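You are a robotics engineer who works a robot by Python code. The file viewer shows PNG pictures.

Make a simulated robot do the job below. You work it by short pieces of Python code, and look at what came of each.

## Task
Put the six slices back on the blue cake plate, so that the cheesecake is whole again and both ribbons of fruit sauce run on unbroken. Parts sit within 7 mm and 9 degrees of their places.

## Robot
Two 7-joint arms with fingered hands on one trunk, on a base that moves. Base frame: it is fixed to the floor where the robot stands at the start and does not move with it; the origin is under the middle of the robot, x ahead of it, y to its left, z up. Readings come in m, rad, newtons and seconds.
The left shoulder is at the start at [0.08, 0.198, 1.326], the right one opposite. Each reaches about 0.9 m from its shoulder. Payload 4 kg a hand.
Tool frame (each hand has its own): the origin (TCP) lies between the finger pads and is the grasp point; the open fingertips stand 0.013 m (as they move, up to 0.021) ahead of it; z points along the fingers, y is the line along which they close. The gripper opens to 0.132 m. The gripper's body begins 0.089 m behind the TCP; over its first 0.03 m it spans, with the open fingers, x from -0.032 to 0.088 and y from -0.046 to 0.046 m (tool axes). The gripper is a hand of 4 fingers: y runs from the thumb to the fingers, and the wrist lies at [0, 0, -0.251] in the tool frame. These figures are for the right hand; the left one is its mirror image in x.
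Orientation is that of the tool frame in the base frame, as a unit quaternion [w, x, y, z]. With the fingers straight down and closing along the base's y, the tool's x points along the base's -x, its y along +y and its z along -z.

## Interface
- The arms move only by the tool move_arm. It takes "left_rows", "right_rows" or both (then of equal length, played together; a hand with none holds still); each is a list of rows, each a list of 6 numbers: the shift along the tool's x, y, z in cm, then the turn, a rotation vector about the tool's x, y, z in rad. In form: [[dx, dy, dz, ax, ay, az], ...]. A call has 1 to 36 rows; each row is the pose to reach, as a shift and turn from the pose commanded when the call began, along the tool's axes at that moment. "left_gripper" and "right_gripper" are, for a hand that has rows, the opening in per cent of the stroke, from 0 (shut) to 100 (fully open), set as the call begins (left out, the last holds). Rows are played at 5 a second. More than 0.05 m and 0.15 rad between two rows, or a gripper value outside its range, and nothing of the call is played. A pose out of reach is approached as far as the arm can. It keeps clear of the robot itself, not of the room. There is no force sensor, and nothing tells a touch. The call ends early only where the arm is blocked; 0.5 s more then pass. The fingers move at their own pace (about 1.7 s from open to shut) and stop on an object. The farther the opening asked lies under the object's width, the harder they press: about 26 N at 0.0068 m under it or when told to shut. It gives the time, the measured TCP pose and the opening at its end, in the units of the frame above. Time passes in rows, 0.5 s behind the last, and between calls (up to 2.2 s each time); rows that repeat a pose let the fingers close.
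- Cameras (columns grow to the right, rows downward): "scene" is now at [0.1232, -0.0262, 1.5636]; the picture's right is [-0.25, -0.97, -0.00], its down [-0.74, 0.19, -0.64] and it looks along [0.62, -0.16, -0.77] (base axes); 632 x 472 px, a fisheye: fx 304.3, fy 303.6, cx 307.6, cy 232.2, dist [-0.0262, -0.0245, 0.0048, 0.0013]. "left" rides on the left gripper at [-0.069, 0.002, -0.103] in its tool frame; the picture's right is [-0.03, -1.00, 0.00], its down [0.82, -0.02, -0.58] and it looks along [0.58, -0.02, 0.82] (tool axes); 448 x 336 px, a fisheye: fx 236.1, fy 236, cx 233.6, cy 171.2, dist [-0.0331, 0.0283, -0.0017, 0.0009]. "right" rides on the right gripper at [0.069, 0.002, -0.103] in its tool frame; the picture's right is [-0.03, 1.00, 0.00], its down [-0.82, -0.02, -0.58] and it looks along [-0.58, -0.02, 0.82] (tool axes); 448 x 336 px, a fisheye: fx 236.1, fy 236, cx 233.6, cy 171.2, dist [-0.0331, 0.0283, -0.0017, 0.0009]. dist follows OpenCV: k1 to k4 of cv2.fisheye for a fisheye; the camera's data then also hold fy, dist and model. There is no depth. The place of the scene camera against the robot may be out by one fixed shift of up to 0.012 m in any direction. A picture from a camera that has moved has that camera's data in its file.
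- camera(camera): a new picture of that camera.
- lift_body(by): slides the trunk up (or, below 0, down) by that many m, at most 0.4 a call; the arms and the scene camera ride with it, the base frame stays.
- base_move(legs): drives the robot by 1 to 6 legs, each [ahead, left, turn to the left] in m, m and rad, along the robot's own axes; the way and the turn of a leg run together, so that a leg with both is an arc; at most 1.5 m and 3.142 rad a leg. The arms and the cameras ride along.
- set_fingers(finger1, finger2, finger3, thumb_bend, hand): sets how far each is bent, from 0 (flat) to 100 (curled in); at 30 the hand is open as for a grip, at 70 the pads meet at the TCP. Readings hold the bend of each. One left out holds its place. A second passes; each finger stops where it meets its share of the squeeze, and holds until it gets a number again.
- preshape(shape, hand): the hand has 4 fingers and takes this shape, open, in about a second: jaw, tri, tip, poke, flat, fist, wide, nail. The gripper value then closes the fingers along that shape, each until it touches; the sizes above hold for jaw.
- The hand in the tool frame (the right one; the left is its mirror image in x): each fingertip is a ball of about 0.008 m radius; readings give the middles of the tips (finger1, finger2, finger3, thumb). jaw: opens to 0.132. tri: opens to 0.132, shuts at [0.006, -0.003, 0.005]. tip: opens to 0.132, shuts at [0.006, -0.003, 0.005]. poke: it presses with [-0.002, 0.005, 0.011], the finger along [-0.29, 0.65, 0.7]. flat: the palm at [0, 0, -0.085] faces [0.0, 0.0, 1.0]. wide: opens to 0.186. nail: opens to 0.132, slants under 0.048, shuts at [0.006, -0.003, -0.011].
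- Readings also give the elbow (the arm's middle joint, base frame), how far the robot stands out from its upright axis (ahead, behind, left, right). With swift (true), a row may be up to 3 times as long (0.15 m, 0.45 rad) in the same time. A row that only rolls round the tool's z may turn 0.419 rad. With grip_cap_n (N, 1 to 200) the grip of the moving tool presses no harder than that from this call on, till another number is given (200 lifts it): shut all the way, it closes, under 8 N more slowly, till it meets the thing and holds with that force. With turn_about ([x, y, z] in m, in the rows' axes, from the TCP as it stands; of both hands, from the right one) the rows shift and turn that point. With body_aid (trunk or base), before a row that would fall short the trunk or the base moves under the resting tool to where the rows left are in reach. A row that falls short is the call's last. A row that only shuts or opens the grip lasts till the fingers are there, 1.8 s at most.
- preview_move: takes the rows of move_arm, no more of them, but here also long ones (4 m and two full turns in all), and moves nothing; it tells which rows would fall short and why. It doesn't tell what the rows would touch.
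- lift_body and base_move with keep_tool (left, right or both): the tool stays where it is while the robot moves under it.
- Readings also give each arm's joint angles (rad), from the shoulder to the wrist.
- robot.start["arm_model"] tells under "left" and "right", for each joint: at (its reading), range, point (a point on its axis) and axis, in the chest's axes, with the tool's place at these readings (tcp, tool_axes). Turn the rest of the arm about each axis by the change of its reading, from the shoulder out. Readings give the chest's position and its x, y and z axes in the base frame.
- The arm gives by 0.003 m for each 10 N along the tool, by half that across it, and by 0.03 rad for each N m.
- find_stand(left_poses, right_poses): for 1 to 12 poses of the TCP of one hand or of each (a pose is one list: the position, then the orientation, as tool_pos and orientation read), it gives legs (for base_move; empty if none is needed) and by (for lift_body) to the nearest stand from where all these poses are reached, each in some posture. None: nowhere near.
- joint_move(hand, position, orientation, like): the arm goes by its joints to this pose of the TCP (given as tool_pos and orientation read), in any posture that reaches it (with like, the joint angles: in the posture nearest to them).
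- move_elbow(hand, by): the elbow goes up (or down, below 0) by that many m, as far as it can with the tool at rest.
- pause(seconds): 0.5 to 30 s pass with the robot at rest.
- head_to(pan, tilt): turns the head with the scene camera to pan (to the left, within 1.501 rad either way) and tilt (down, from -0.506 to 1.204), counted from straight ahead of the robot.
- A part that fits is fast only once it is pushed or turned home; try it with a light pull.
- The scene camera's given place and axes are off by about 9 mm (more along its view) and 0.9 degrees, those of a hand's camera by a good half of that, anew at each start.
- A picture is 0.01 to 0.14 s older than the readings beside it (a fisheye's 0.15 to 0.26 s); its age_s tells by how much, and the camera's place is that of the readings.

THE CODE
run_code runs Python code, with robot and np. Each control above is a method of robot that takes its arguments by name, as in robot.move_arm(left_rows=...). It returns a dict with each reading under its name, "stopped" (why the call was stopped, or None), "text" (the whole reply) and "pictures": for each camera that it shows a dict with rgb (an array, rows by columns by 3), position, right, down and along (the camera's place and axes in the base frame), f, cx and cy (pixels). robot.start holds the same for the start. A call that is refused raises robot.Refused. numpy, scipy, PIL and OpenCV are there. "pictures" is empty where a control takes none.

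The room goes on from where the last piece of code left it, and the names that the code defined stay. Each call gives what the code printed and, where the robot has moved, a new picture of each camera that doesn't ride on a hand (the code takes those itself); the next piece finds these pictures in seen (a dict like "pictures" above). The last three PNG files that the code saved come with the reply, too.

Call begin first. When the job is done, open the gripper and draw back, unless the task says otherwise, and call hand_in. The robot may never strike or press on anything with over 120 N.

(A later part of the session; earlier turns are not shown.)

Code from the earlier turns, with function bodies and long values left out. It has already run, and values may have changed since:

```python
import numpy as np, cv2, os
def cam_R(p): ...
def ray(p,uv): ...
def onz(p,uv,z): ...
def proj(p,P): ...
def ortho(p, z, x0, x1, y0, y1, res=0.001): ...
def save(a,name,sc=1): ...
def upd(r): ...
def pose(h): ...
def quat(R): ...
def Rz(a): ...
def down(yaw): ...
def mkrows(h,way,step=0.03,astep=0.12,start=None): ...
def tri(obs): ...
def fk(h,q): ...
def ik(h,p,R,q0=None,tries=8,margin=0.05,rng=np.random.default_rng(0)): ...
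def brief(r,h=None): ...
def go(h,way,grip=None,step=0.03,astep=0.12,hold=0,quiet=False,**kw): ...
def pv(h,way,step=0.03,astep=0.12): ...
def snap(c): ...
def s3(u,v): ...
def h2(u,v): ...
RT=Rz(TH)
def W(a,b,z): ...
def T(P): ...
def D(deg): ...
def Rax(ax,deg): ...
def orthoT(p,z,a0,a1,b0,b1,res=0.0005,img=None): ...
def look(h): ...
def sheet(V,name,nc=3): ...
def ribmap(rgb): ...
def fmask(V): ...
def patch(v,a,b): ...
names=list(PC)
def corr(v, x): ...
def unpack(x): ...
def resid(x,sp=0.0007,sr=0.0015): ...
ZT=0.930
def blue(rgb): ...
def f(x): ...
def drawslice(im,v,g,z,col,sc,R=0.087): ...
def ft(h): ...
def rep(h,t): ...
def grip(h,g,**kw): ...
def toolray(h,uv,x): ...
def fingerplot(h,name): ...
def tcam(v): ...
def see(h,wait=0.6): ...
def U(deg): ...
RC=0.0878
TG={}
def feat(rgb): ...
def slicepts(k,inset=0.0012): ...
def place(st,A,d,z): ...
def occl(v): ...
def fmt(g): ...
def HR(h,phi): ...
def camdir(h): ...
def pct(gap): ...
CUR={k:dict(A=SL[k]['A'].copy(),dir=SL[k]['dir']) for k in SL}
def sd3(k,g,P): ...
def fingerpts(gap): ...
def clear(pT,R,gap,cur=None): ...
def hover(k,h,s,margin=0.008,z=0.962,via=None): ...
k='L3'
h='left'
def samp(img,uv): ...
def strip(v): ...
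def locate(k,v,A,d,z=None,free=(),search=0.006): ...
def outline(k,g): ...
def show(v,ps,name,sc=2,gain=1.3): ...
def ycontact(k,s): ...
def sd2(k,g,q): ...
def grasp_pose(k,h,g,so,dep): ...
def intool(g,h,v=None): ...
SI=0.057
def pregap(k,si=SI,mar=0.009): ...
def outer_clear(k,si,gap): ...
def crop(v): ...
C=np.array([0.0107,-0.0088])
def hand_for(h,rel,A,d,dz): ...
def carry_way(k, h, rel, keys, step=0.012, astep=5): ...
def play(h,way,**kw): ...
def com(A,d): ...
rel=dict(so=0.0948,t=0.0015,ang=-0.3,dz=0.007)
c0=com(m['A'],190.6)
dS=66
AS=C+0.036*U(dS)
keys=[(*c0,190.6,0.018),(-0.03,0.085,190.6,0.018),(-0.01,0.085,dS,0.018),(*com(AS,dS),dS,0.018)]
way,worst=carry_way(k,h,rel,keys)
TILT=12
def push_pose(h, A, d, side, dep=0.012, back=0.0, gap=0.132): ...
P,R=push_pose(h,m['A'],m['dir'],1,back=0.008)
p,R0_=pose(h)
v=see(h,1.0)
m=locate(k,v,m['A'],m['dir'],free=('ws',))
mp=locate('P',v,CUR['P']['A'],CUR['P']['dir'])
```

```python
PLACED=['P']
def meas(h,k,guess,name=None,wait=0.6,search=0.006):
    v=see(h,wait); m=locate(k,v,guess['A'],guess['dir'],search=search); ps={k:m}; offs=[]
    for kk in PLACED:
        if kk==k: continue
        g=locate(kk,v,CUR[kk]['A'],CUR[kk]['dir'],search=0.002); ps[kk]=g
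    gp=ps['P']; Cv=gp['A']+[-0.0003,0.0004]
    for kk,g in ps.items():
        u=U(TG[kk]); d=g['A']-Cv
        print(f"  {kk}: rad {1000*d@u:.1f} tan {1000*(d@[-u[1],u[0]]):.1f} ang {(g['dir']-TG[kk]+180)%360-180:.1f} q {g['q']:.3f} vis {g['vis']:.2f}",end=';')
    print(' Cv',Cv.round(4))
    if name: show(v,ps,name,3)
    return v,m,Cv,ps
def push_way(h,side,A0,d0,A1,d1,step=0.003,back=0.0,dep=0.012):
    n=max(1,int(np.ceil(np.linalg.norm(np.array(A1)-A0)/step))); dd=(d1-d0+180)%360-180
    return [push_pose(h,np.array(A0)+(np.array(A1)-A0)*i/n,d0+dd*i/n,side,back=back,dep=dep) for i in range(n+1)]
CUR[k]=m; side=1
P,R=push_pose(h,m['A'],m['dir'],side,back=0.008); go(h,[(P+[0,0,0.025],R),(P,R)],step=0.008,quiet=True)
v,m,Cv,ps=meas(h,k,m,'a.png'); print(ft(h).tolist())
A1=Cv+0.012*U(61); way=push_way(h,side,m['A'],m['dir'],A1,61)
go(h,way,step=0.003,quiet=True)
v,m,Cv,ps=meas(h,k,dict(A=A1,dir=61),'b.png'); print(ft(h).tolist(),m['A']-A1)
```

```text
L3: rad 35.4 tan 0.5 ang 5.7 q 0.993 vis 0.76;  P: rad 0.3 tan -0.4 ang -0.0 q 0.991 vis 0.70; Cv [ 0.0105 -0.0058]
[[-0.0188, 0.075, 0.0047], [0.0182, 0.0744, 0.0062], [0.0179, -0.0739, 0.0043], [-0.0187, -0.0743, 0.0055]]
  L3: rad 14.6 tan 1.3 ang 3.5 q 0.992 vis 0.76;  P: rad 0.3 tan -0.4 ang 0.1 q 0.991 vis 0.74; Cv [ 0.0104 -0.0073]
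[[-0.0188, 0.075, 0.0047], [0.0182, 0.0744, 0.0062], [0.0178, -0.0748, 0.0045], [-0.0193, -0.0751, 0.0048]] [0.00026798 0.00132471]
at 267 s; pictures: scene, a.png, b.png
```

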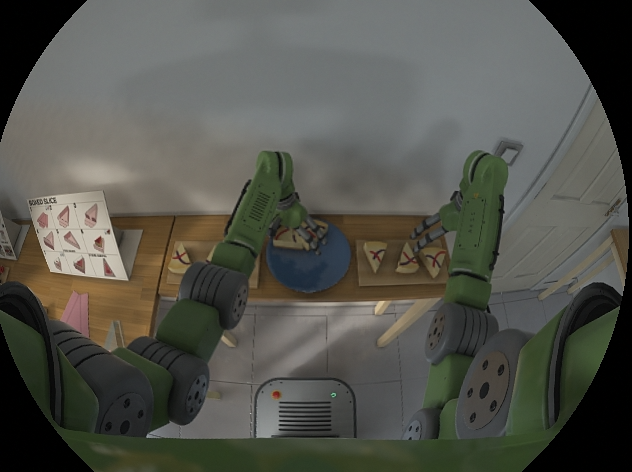

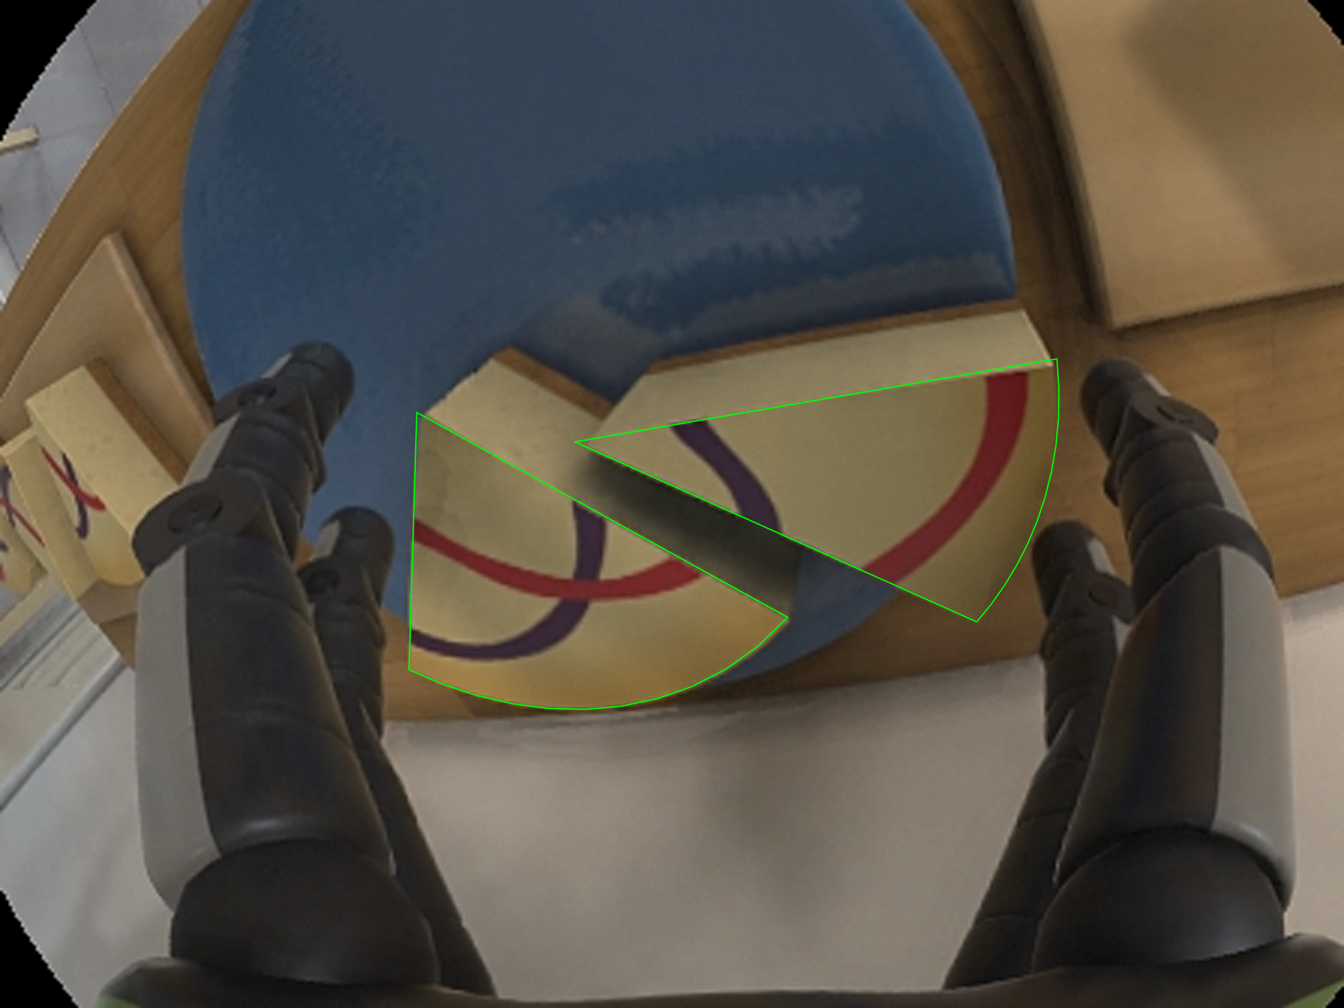

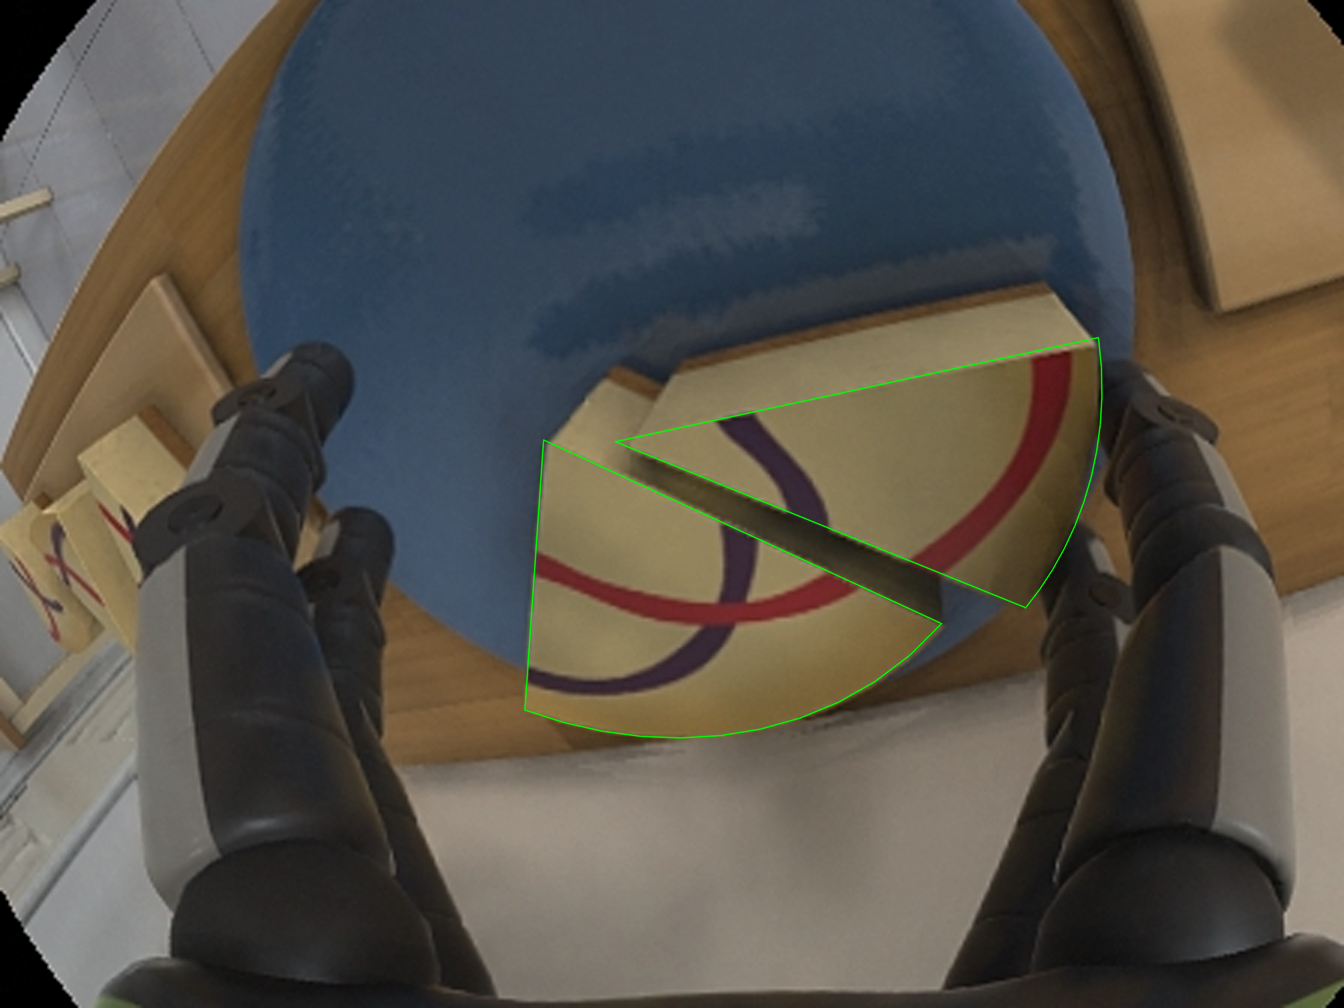

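```python
def nudge(h,m,A1,d1,step=0.002):
    p,R=pose(h); dd=(d1-m['dir']+180)%360-180; A0=W(*m['A'],0); A1w=W(*A1,0)
    n=max(2,int(np.ceil(np.linalg.norm(A1w-A0)/step))); way=[]
    for i in range(1,n+1):
        Q=Rz(np.radians(dd*i/n)); way.append((A0+(A1w-A0)*i/n+Q@(p-A0),Q@R))
    go(h,way,quiet=True); return dict(A=np.array(A1),dir=d1)
def tgt(k,Cv,rad=0,tan=0): u=U(TG[k]); return Cv+rad*u+tan*np.array([-u[1],u[0]])
g=nudge(h,m,tgt(k,Cv,0.006,0.0005),TG[k]+0.3); v,m,Cv,ps=meas(h,k,g)
g=nudge(h,m,tgt(k,Cv,0.0008,0.0003),TG[k]+0.0); v,m,Cv,ps=meas(h,k,g,'a.png')
```

```text
L3: rad 5.8 tan 0.2 ang 1.1 q 0.993 vis 0.76;  P: rad 0.3 tan -0.4 ang 0.1 q 0.992 vis 0.71; Cv [ 0.0099 -0.0086]
  L3: rad -0.1 tan 0.2 ang 0.1 q 0.993 vis 0.76;  P: rad 0.3 tan -0.4 ang 0.1 q 0.992 vis 0.73; Cv [ 0.0104 -0.0068]
at 270 s; pictures: scene, a.png
```

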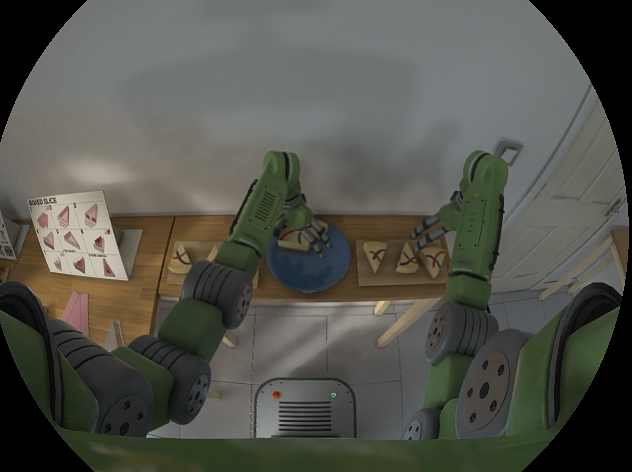

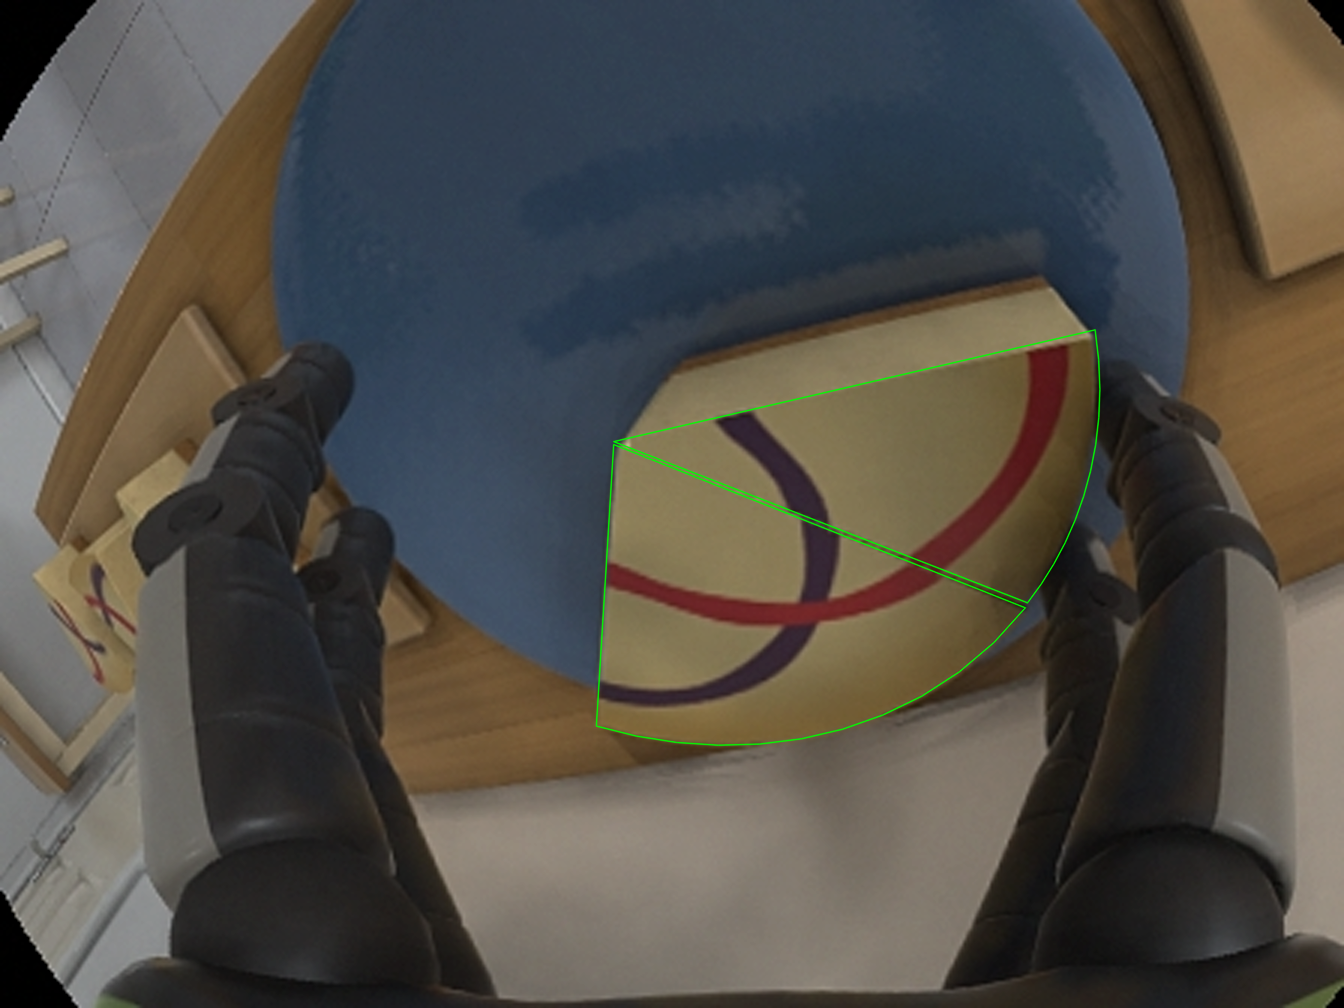

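```python
def backoff(h,k,z=1.0):
    p,R=pose(h); u=RT@np.r_[U(TG[k]),0]; q=p+0.008*u
    go(h,[(q,None),(q+[0,0,0.025],None)],step=0.006,quiet=True); go(h,[(np.r_[q[:2],z],None)],step=0.015,quiet=True)
def commit(ps,Cv):
    for kk,g in ps.items():
        if g['q']>0.95 and g['vis']>0.4: CUR[kk]=dict(A=g['A']-Cv+C,dir=g['dir'])
backoff(h,k); v,m,Cv,ps=meas(h,k,m); commit(ps,Cv); PLACED.append(k)
def hover(k,h,si=SI,mar=0.009,name='a.png',via=None,nb=()):
    P,R=grasp_pose(k,h,CUR[k],si+0.036,0)
    go(h,(via or [])+[(np.r_[P[:2],1.0],R)],step=0.025,astep=0.14,quiet=True,grip=pct(pregap(k,si,mar)),grip_cap_n=20)
    go(h,[(np.r_[P[:2],0.964],R)],step=0.012,quiet=True)
    v=see(h,1.0); m=locate(k,v,CUR[k]['A'],CUR[k]['dir'],free=('ws',)); ps={k:m}
    print('seen',fmt(m),'shift',(m['A']-CUR[k]['A']).round(4),fmt(intool(m,h)))
    for kk in nb: ps[kk]=locate(kk,v,CUR[kk]['A'],CUR[kk]['dir']); print(kk,fmt(ps[kk]),(ps[kk]['A']-CUR[kk]['A']).round(4))
    show(v,ps,name); P,R=grasp_pose(k,h,m,si+0.036,0.012); print('clear',clear(T(P),R,pregap(k,si,mar),{**CUR,k:m}))
    return v,m
k='L2'; v,m=hover(k,h,nb=('L1',))
rel=dict(so=0.0948,t=0.0,ang=0,dz=0.007); dS=289.5; AS=C+0.034*U(dS); c0=com(m['A'],m['dir'])
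keys=[(*c0,m['dir'],0.04),(*c0,m['dir'],0.018),(-0.06,0.15,m['dir'],0.018),(-0.075,0.03,200,0.018),(-0.06,-0.05,250,0.018),(-0.01,-0.095,dS,0.018),(*com(AS,dS),dS,0.018),(*com(AS,dS),dS,0.0)]
way,worst=carry_way(k,h,rel,keys); print(len(way),worst)
print(robot.preview_move(left_rows=mkrows(h,way[3::4]+[way[-1]],1,1))['text'])
```

```text
L3: rad 0.0 tan 0.4 ang -0.0 q 0.995 vis 0.78;  P: rad 0.3 tan -0.4 ang 0.1 q 0.992 vis 0.83; Cv [ 0.0102 -0.0072]
seen {'A': [0.0129, 0.258], 'dir': 184.0499, 'z': 0.93, 'tilt': 0.0, 'ws': 0.9952, 'q': 0.9887, 'vis': 1.0} shift [-0.0001 -0.0002] {'so': 0.0902, 't': -0.0004, 'ang': -0.0121, 'dz': -0.0331}
L1 {'A': [0.0222, 0.3659], 'dir': 192.615, 'z': 0.93, 'tilt': 0.0, 'ws': 1.0, 'q': 0.9751, 'vis': 0.0678} [0.0023 0.0005]
clear {'L1': 5.1, 'L2': 4.1, 'wall_a': -0.028}
47 {'L1': 15.5, 'wall_a': 0.128, 'P': 7.8, 'R1': 13.6, 's_P': 17.2}
left hand would fall short: row 10, 11, 12 (row 10: joint 7 at its end (1 is at the shoulder); short by 0.03 m and 0.279 rad; another posture of the arm reaches the last pose; with body_aid the robot looks for a place from which the rows are in reach)
left fingertips at the last pose, as now bent (base frame): [[0.831, -0.192, 0.918], [0.826, -0.156, 0.918], [0.749, -0.168, 0.918], [0.755, -0.205, 0.918]]
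at 278 s; pictures: scene, a.png
```

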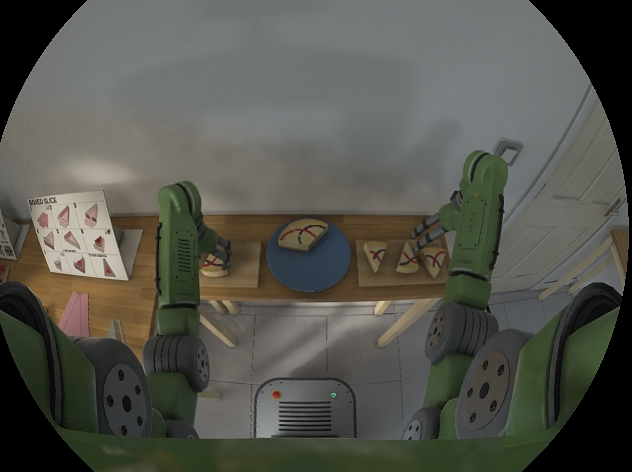

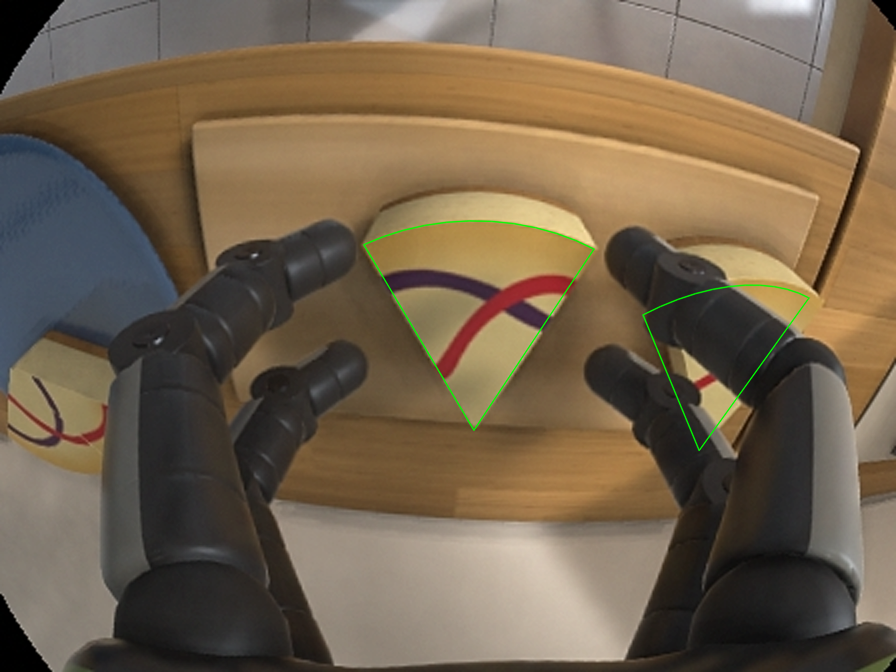

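```python
FL={'left':0,'right':0}
def HG(h,phi): return HR(h,phi+180*FL[h])
def grasp_pose(k,h,g,so,dep):
    c=g['A']+(so-0.018)*U(g['dir']); return W(*c,ZT-dep+0.005),HG(h,g['dir'])
def intool(g,h,v=None):
    p,R=pose(h) if v is None else v['tool']; pT=T(p); x=RT.T@R[:,0]*(1 if h=='right' else -1); phi=np.degrees(np.arctan2(x[1],x[0]))+180*FL[h]; u=U(phi); d=g['A']-pT[:2]
    return dict(so=-(d@u)+0.018,t=d@np.array([-u[1],u[0]]),ang=(g['dir']-phi+180)%360-180,dz=g.get('z',ZT)-pT[2])
def hand_for(h,rel,A,d,dz):
    phi=d-rel['ang']; u=U(phi); c=np.array(A)+(rel['so']-0.018)*u-rel['t']*np.array([-u[1],u[0]])
    return W(*c,ZT-rel['dz']+dz),HG(h,phi)
CUR[k]=m; FL['left']=1
way,worst=carry_way(k,h,rel,keys); p,R=pose(h)
pre=[(np.r_[p[:2],1.0],R),(np.r_[p[:2],1.0],HR(h,94)),(np.r_[p[:2],1.0],HR(h,5))]
print(robot.preview_move(left_rows=mkrows(h,pre+way[3::4]+[way[-1]],1,3))['text'])
```

```text
left hand would fall short: row 4, 5, 6 (row 4: joint 7 at its end (1 is at the shoulder); short by 0.006 m and 0.559 rad; another posture of the arm reaches the last pose; with body_aid the robot looks for a place from which the rows are in reach)
left fingertips at the last pose, as now bent (base frame): [[0.75, -0.168, 0.918], [0.755, -0.204, 0.918], [0.832, -0.192, 0.918], [0.826, -0.155, 0.918]]
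at 278 s; pictures: scene
```

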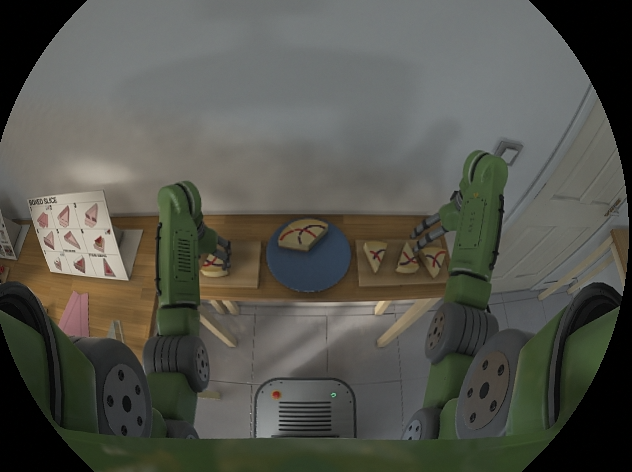

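```python
FL['left']=0
def descend(k,h,m,si=SI,dep=0.012,dt=0.0,name='a.png',nb=()):
    g=dict(m); u=U(m['dir']); g['A']=m['A']+dt*np.array([-u[1],u[0]])
    P,R=grasp_pose(k,h,g,si+0.036,dep); go(h,[(P+[0,0,0.024],R)],step=0.008,quiet=True)
    v=see(h); m=locate(k,v,m['A'],m['dir'],search=0.004); assert m['q']>0.95 and np.linalg.norm(m['A']-CUR[k]['A'])<0.006,fmt(m)
    g=dict(m); g['A']=m['A']+dt*np.array([-u[1],u[0]]); P,R=grasp_pose(k,h,g,si+0.036,dep); go(h,[(P+[0,0,0.018],R),(P,R)],step=0.006,quiet=True)
    v=see(h); m=locate(k,v,m['A'],m['dir'],free=('ws',),search=0.004); print('down',fmt(m),fmt(intool(m,h))); show(v,{k:m,**{kk:CUR[kk] for kk in nb}},name); return v,m
def close_lift(k,h,m,cap=2,name='b.png'):
    grip(h,0,grip_cap_n=cap); v0=see(h,2.0); m=locate(k,v0,m['A'],m['dir'],free=('ws',),search=0.004); rel=intool(m,h); print('grip',ft(h)[:,1],fmt(m),fmt(rel))
    seq=[crop(v0)]; p,R=pose(h)
    go(h,[(p+[0,0,0.008],None)],step=0.002,quiet=True); v=see(h,1.0); seq.append(crop(v))
    m1=locate(k,v,m['A'],m['dir'],z=ZT+0.0075,free=('tilt','ws'),search=0.004); print('lift',ft(h)[:,1],fmt(m1),fmt(intool(m1,h)))
    save(np.hstack(seq),name,4); return v,m,rel
def crop(v): return np.clip(v['rgb'][120:290,145:325]*1.5,0,255).astype(np.uint8)
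v,m=descend(k,h,m,nb=('L1',))
v,m,rel=close_lift(k,h,m)
```

```text
down {'A': [0.013, 0.2586], 'dir': 183.994, 'z': 0.93, 'tilt': 0.0, 'ws': 0.9832, 'q': 0.9788, 'vis': 0.8932} {'so': 0.0935, 't': -0.0003, 'ang': -0.0681, 'dz': 0.0062}
grip [ 0.0089  0.0325 -0.0345 -0.004 ] {'A': [0.013, 0.2586], 'dir': 184.0894, 'z': 0.93, 'tilt': 0.0, 'ws': 0.9677, 'q': 0.9887, 'vis': 0.7614} {'so': 0.0934, 't': -0.0002, 'ang': 0.0274, 'dz': 0.0064}
lift [ 0.0089  0.0325 -0.0335 -0.004 ] {'A': [0.0089, 0.2582], 'dir': 184.4605, 'z': 0.9375, 'tilt': 8.0165, 'ws': 0.8957, 'q': 0.9896, 'vis': 0.7835} {'so': 0.0906, 't': -0.0005, 'ang': 0.3985, 'dz': 0.0072}
at 288 s; pictures: scene, a.png, b.png
```

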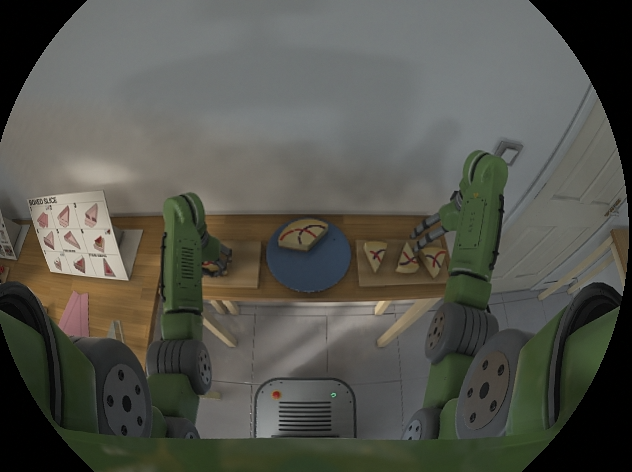

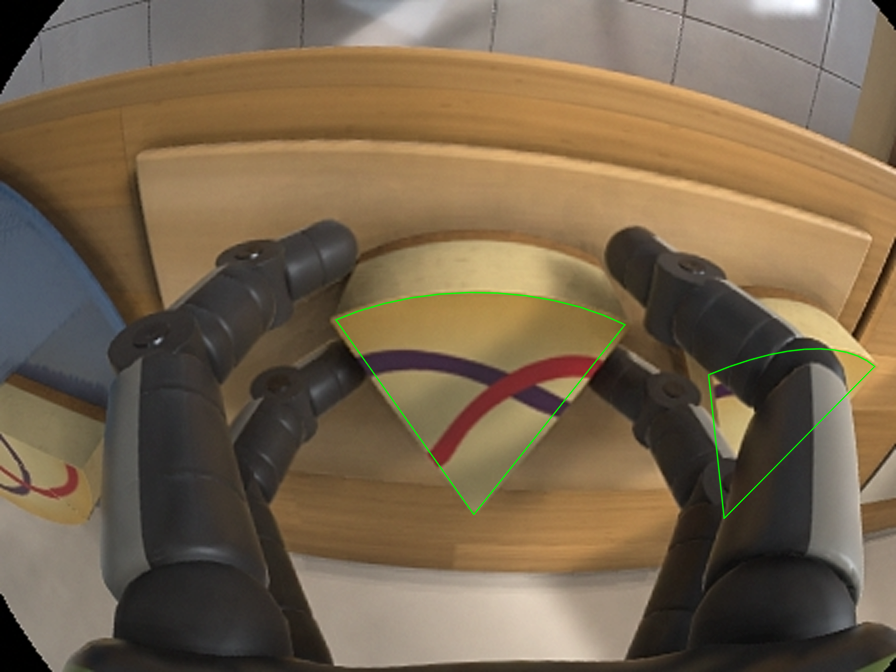

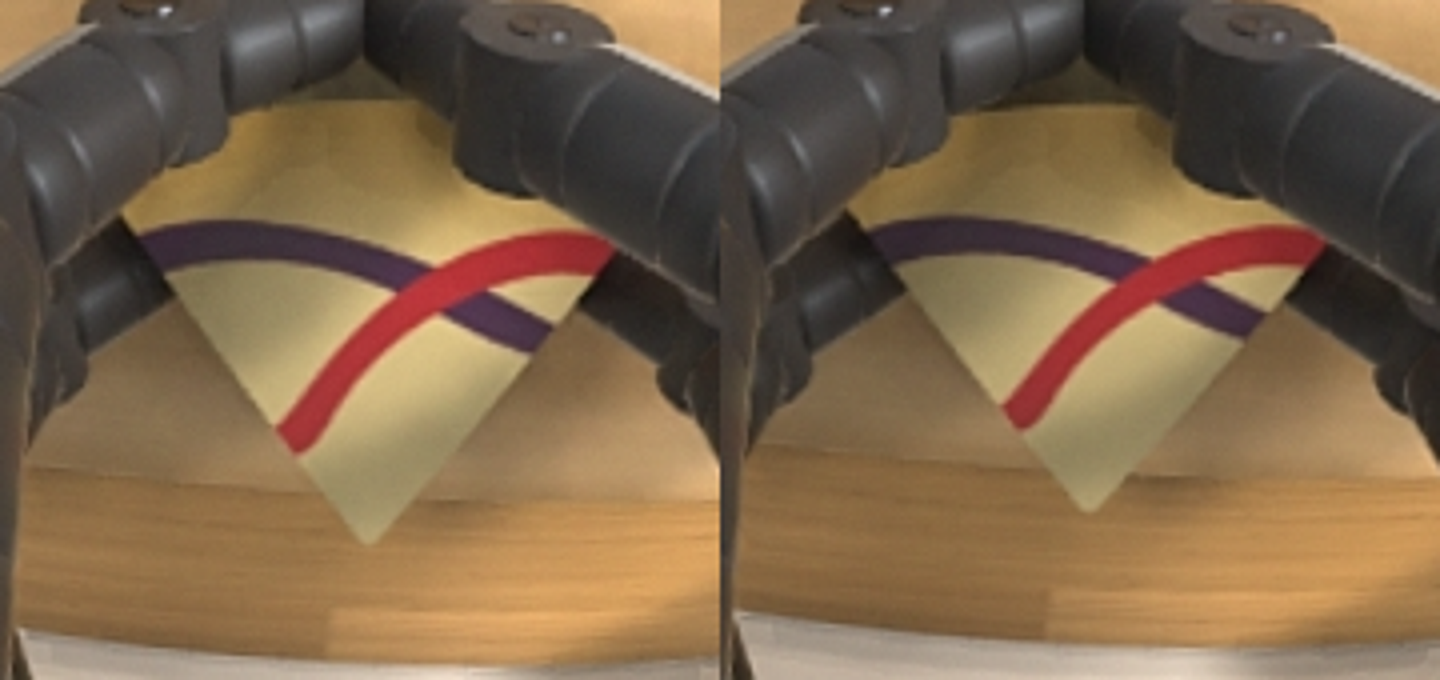

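```python
p,R=pose(h); go(h,[(p-[0,0,0.0095],None)],step=0.002,quiet=True)
def sieq(k):
    ss=np.linspace(0.045,0.06,151); return ss[np.argmin(abs(np.hypot(ss+0.036,ycontact(k,ss))-RC-0.008))]
print({kk:round(sieq(kk),4) for kk in names})
grip(h,pct(pregap(k,0.054,0.012))); v=see(h,1.0); m=locate(k,v,m['A'],m['dir'],free=('ws',)); print(fmt(m),fmt(intool(m,h))); CUR[k]=m
P,R=grasp_pose(k,h,m,0.0893,0.0125); print(clear(T(P),R,pregap(k,0.054,0.012))); go(h,[(P,R)],step=0.002,quiet=True)
v=see(h); m=locate(k,v,m['A'],m['dir'],free=('ws',)); print(fmt(m),fmt(intool(m,h)))
v,m,rel=close_lift(k,h,m)
```

```text
{'L1': np.float64(0.0535), 'L2': np.float64(0.0538), 'L3': np.float64(0.0557), 'P': np.float64(0.046), 'R1': np.float64(0.0547), 'R2': np.float64(0.0553), 'R3': np.float64(0.0524)}
{'A': [0.0128, 0.259], 'dir': 184.1418, 'z': 0.93, 'tilt': 0.0, 'ws': 0.9803, 'q': 0.9819, 'vis': 0.838} {'so': 0.0939, 't': -0.0004, 'ang': 0.0798, 'dz': 0.007}
{'L1': 5.4, 'L2': 1.8, 'wall_a': -0.025}
{'A': [0.0127, 0.2589], 'dir': 184.0442, 'z': 0.93, 'tilt': 0.0, 'ws': 0.9865, 'q': 0.9867, 'vis': 0.772} {'so': 0.0891, 't': -0.0001, 'ang': -0.0178, 'dz': 0.0085}
grip [ 0.0094  0.0336 -0.034  -0.0056] {'A': [0.0168, 0.2576], 'dir': 183.1109, 'z': 0.93, 'tilt': 0.0, 'ws': 0.9971, 'q': 0.986, 'vis': 0.7539} {'so': 0.0933, 't': 0.0013, 'ang': -0.9511, 'dz': 0.0085}
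lift [ 0.0078  0.0336 -0.0331 -0.0056] {'A': [0.016, 0.2554], 'dir': 183.5981, 'z': 0.9375, 'tilt': 3.7458, 'ws': 0.9491, 'q': 0.9863, 'vis': 0.7457} {'so': 0.0935, 't': 0.0004, 'ang': -0.464, 'dz': 0.0083}
at 298 s; pictures: scene, b.png
```

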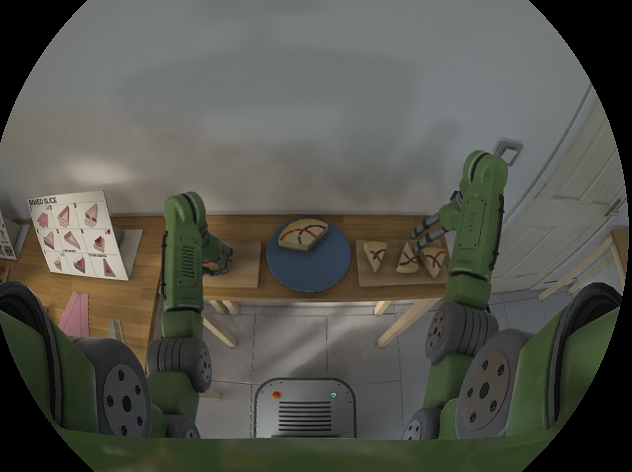

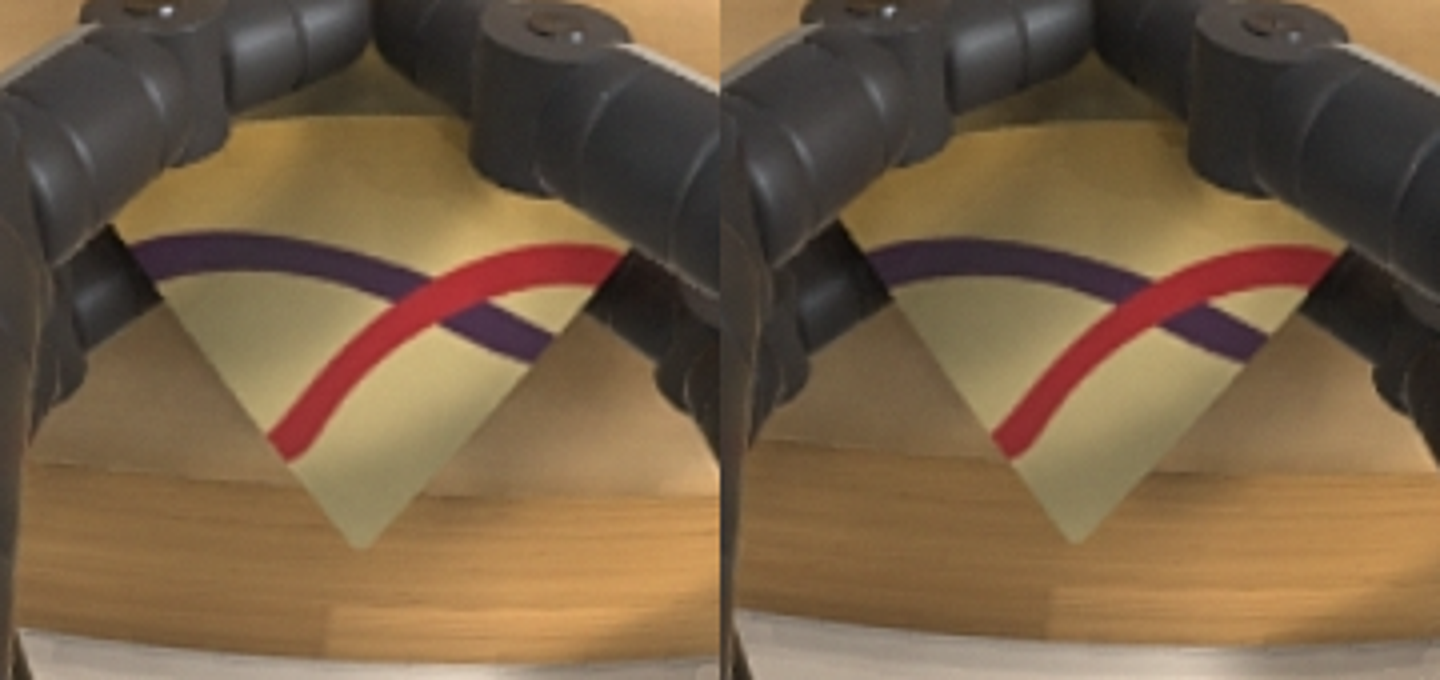

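```python
def watch(h,v,up=0.008,name='a.png',ts=(0.6,4)):
    seq=[crop(v)]; p,R=pose(h); go(h,[(p+[0,0,up],None)],step=0.002,quiet=True)
    for t in ts: v=see(h,t); seq.append(crop(v))
    save(np.hstack(seq),name,3); print(ft(h)[:,1]); return v
v=watch(h,v)
dS=222; AS=C+0.027*U(dS); c0=com(m['A'],m['dir'])
keys=[(*c0,m['dir'],0.016),(-0.055,0.15,m['dir'],0.016),(-0.075,0.03,200,0.016),(*com(AS,dS),dS,0.016)]
way,worst=carry_way(k,h,rel,keys); print(len(way),worst)
print(robot.preview_move(left_rows=mkrows(h,way[3::4]+[way[-1]],1,1))['text'])
```

```text
[ 0.0078  0.033  -0.0331 -0.0056]
29 {'L1': 21.3, 'wall_a': 0.004, 's_L3': 21.8, 's_P': 22.4}
every row is in reach
left fingertips at the last pose, as now bent (base frame): [[0.677, -0.14, 0.933], [0.72, -0.141, 0.933], [0.685, -0.086, 0.933], [0.668, -0.129, 0.933]]
at 304 s; pictures: scene, a.png
```

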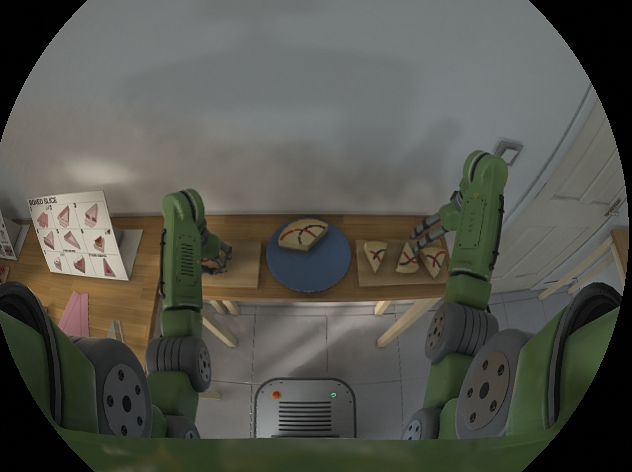

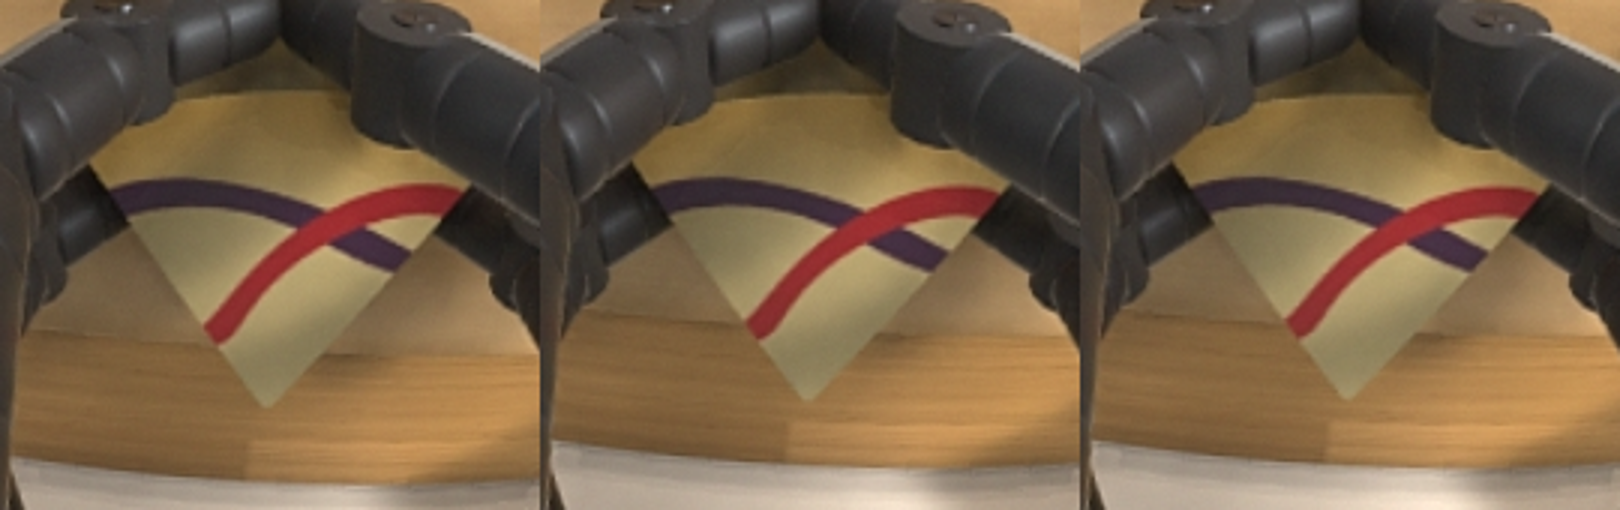

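```python
seq=[crop(v)]; grip(h,0,grip_cap_n=3)
for t in(0.6,4):
    v=see(h,t); seq.append(crop(v))
save(np.hstack(seq),'a.png',3); print(ft(h)[:,1]); m1=locate(k,v,m['A'],m['dir'],z=ZT+0.0145,free=('tilt','ws'),search=0.004); print(fmt(m1),fmt(intool(m1,h)))
```

```text
[ 0.0078  0.033  -0.0323 -0.0052]
{'A': [0.0178, 0.2565], 'dir': 182.8624, 'z': 0.9445, 'tilt': 7.4246, 'ws': 0.8765, 'q': 0.9882, 'vis': 0.7526} {'so': 0.0943, 't': 0.0016, 'ang': -1.1997, 'dz': 0.0074}
at 309 s; pictures: scene, a.png
```

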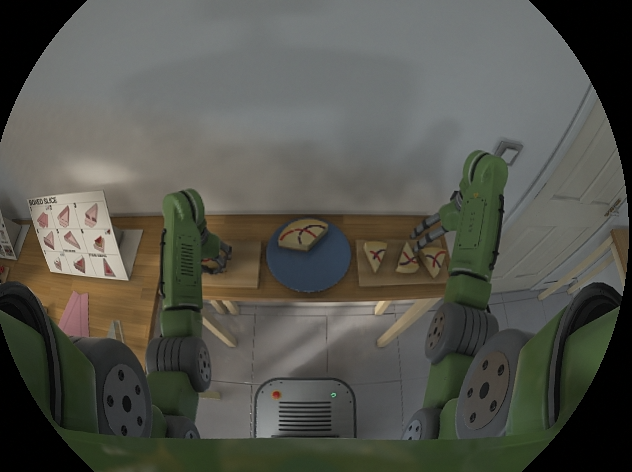

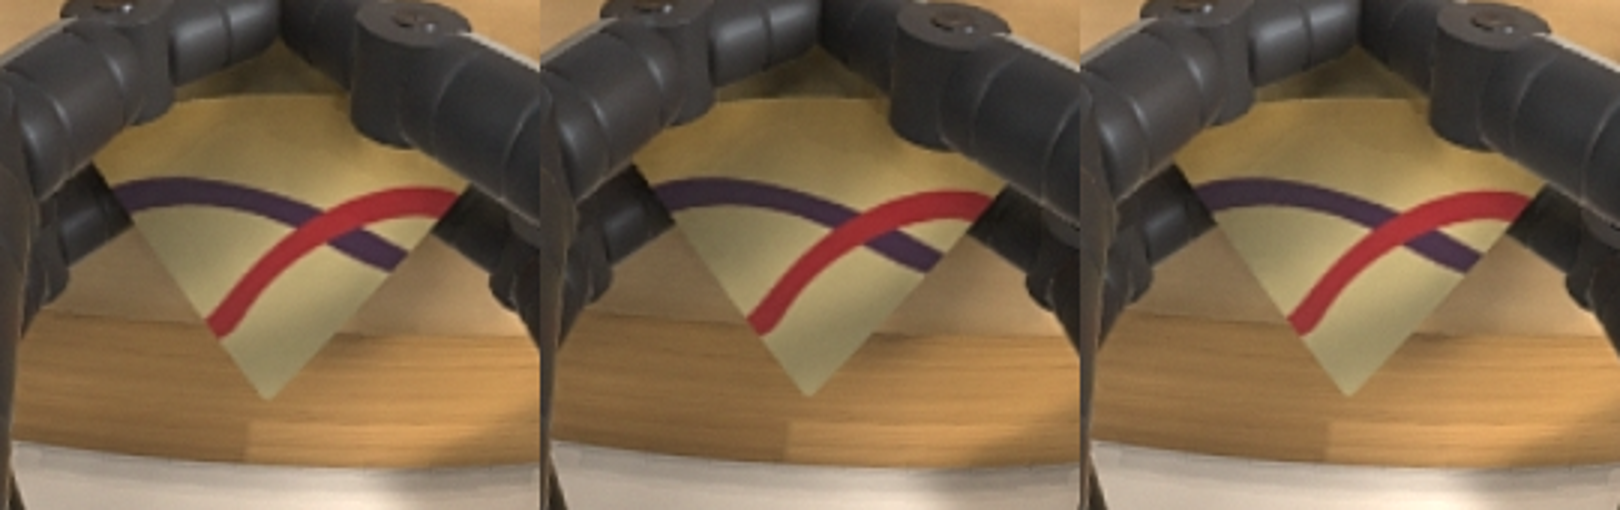

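```python
keys=[(*c0,m['dir'],0.016),(*c0,m['dir'],0.022),(-0.055,0.15,m['dir'],0.022),(-0.075,0.03,200,0.022),(*com(AS,dS),dS,0.022)]
way,worst=carry_way(k,h,rel,keys); play(h,way)
def setdown(k,h,rel,AS,dS,name='a.png',mar=0.012,extra=0.002):
    v=see(h); seq=[crop(v)]; P,R=hand_for(h,rel,AS,dS,-extra)
    go(h,[(P+[0,0,0.01],R)],step=0.003,quiet=True); go(h,[(P,R)],step=0.002,quiet=True)
    v=see(h); seq.append(crop(v)); m=locate(k,v,AS,dS,free=('ws',)); print('set',fmt(m),fmt(intool(m,h)))
    assert m['q']>0.93
    grip(h,pct(pregap(k,0.057,mar))); v=see(h,0.8); seq.append(crop(v)); m=locate(k,v,AS,dS,free=('ws',)); print('released',fmt(m),fmt(intool(m,h)))
    save(np.hstack(seq),name,3); CUR[k]=m
    p,R=pose(h); go(h,[(p+[0,0,0.025],None)],step=0.006,quiet=True); go(h,[(np.r_[p[:2],1.0],None)],step=0.015,quiet=True)
    return v,m
v,m=setdown(k,h,rel,AS,dS)
v=see(h); m=locate(k,v,m['A'],m['dir'],free=('ws',)); print(fmt(m)); show(v,{k:m,'P':CUR['P'],'L3':CUR['L3']},'b.png'); CUR[k]=m
```

```text
left joints allow a turn about the tool's z of: [5.411, -0.873]
left [ 0.6883 -0.1246  0.9455] yaw -147.5 z [ 0.003 -0.003 -1.   ] gap 0.0149 q [-0.639, 0.072, 0.721, 0.974, 2.367, 2.19, 2.189]
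set {'A': [-0.0109, -0.0287], 'dir': 219.9975, 'z': 0.93, 'tilt': 0.0, 'ws': 0.8405, 'q': 0.9779, 'vis': 0.5854} {'so': 0.0912, 't': 0.0021, 'ang': -3.1227, 'dz': 0.0115}
released {'A': [-0.0103, -0.0292], 'dir': 220.3833, 'z': 0.93, 'tilt': 0.0, 'ws': 0.9018, 'q': 0.9827, 'vis': 0.5857} {'so': 0.0922, 't': 0.0029, 'ang': -2.6272, 'dz': 0.012}
{'A': [-0.0096, -0.0276], 'dir': 220.7081, 'z': 0.93, 'tilt': 0.0, 'ws': 0.9296, 'q': 0.9905, 'vis': 0.618}
at 325 s; pictures: scene, a.png, b.png
```

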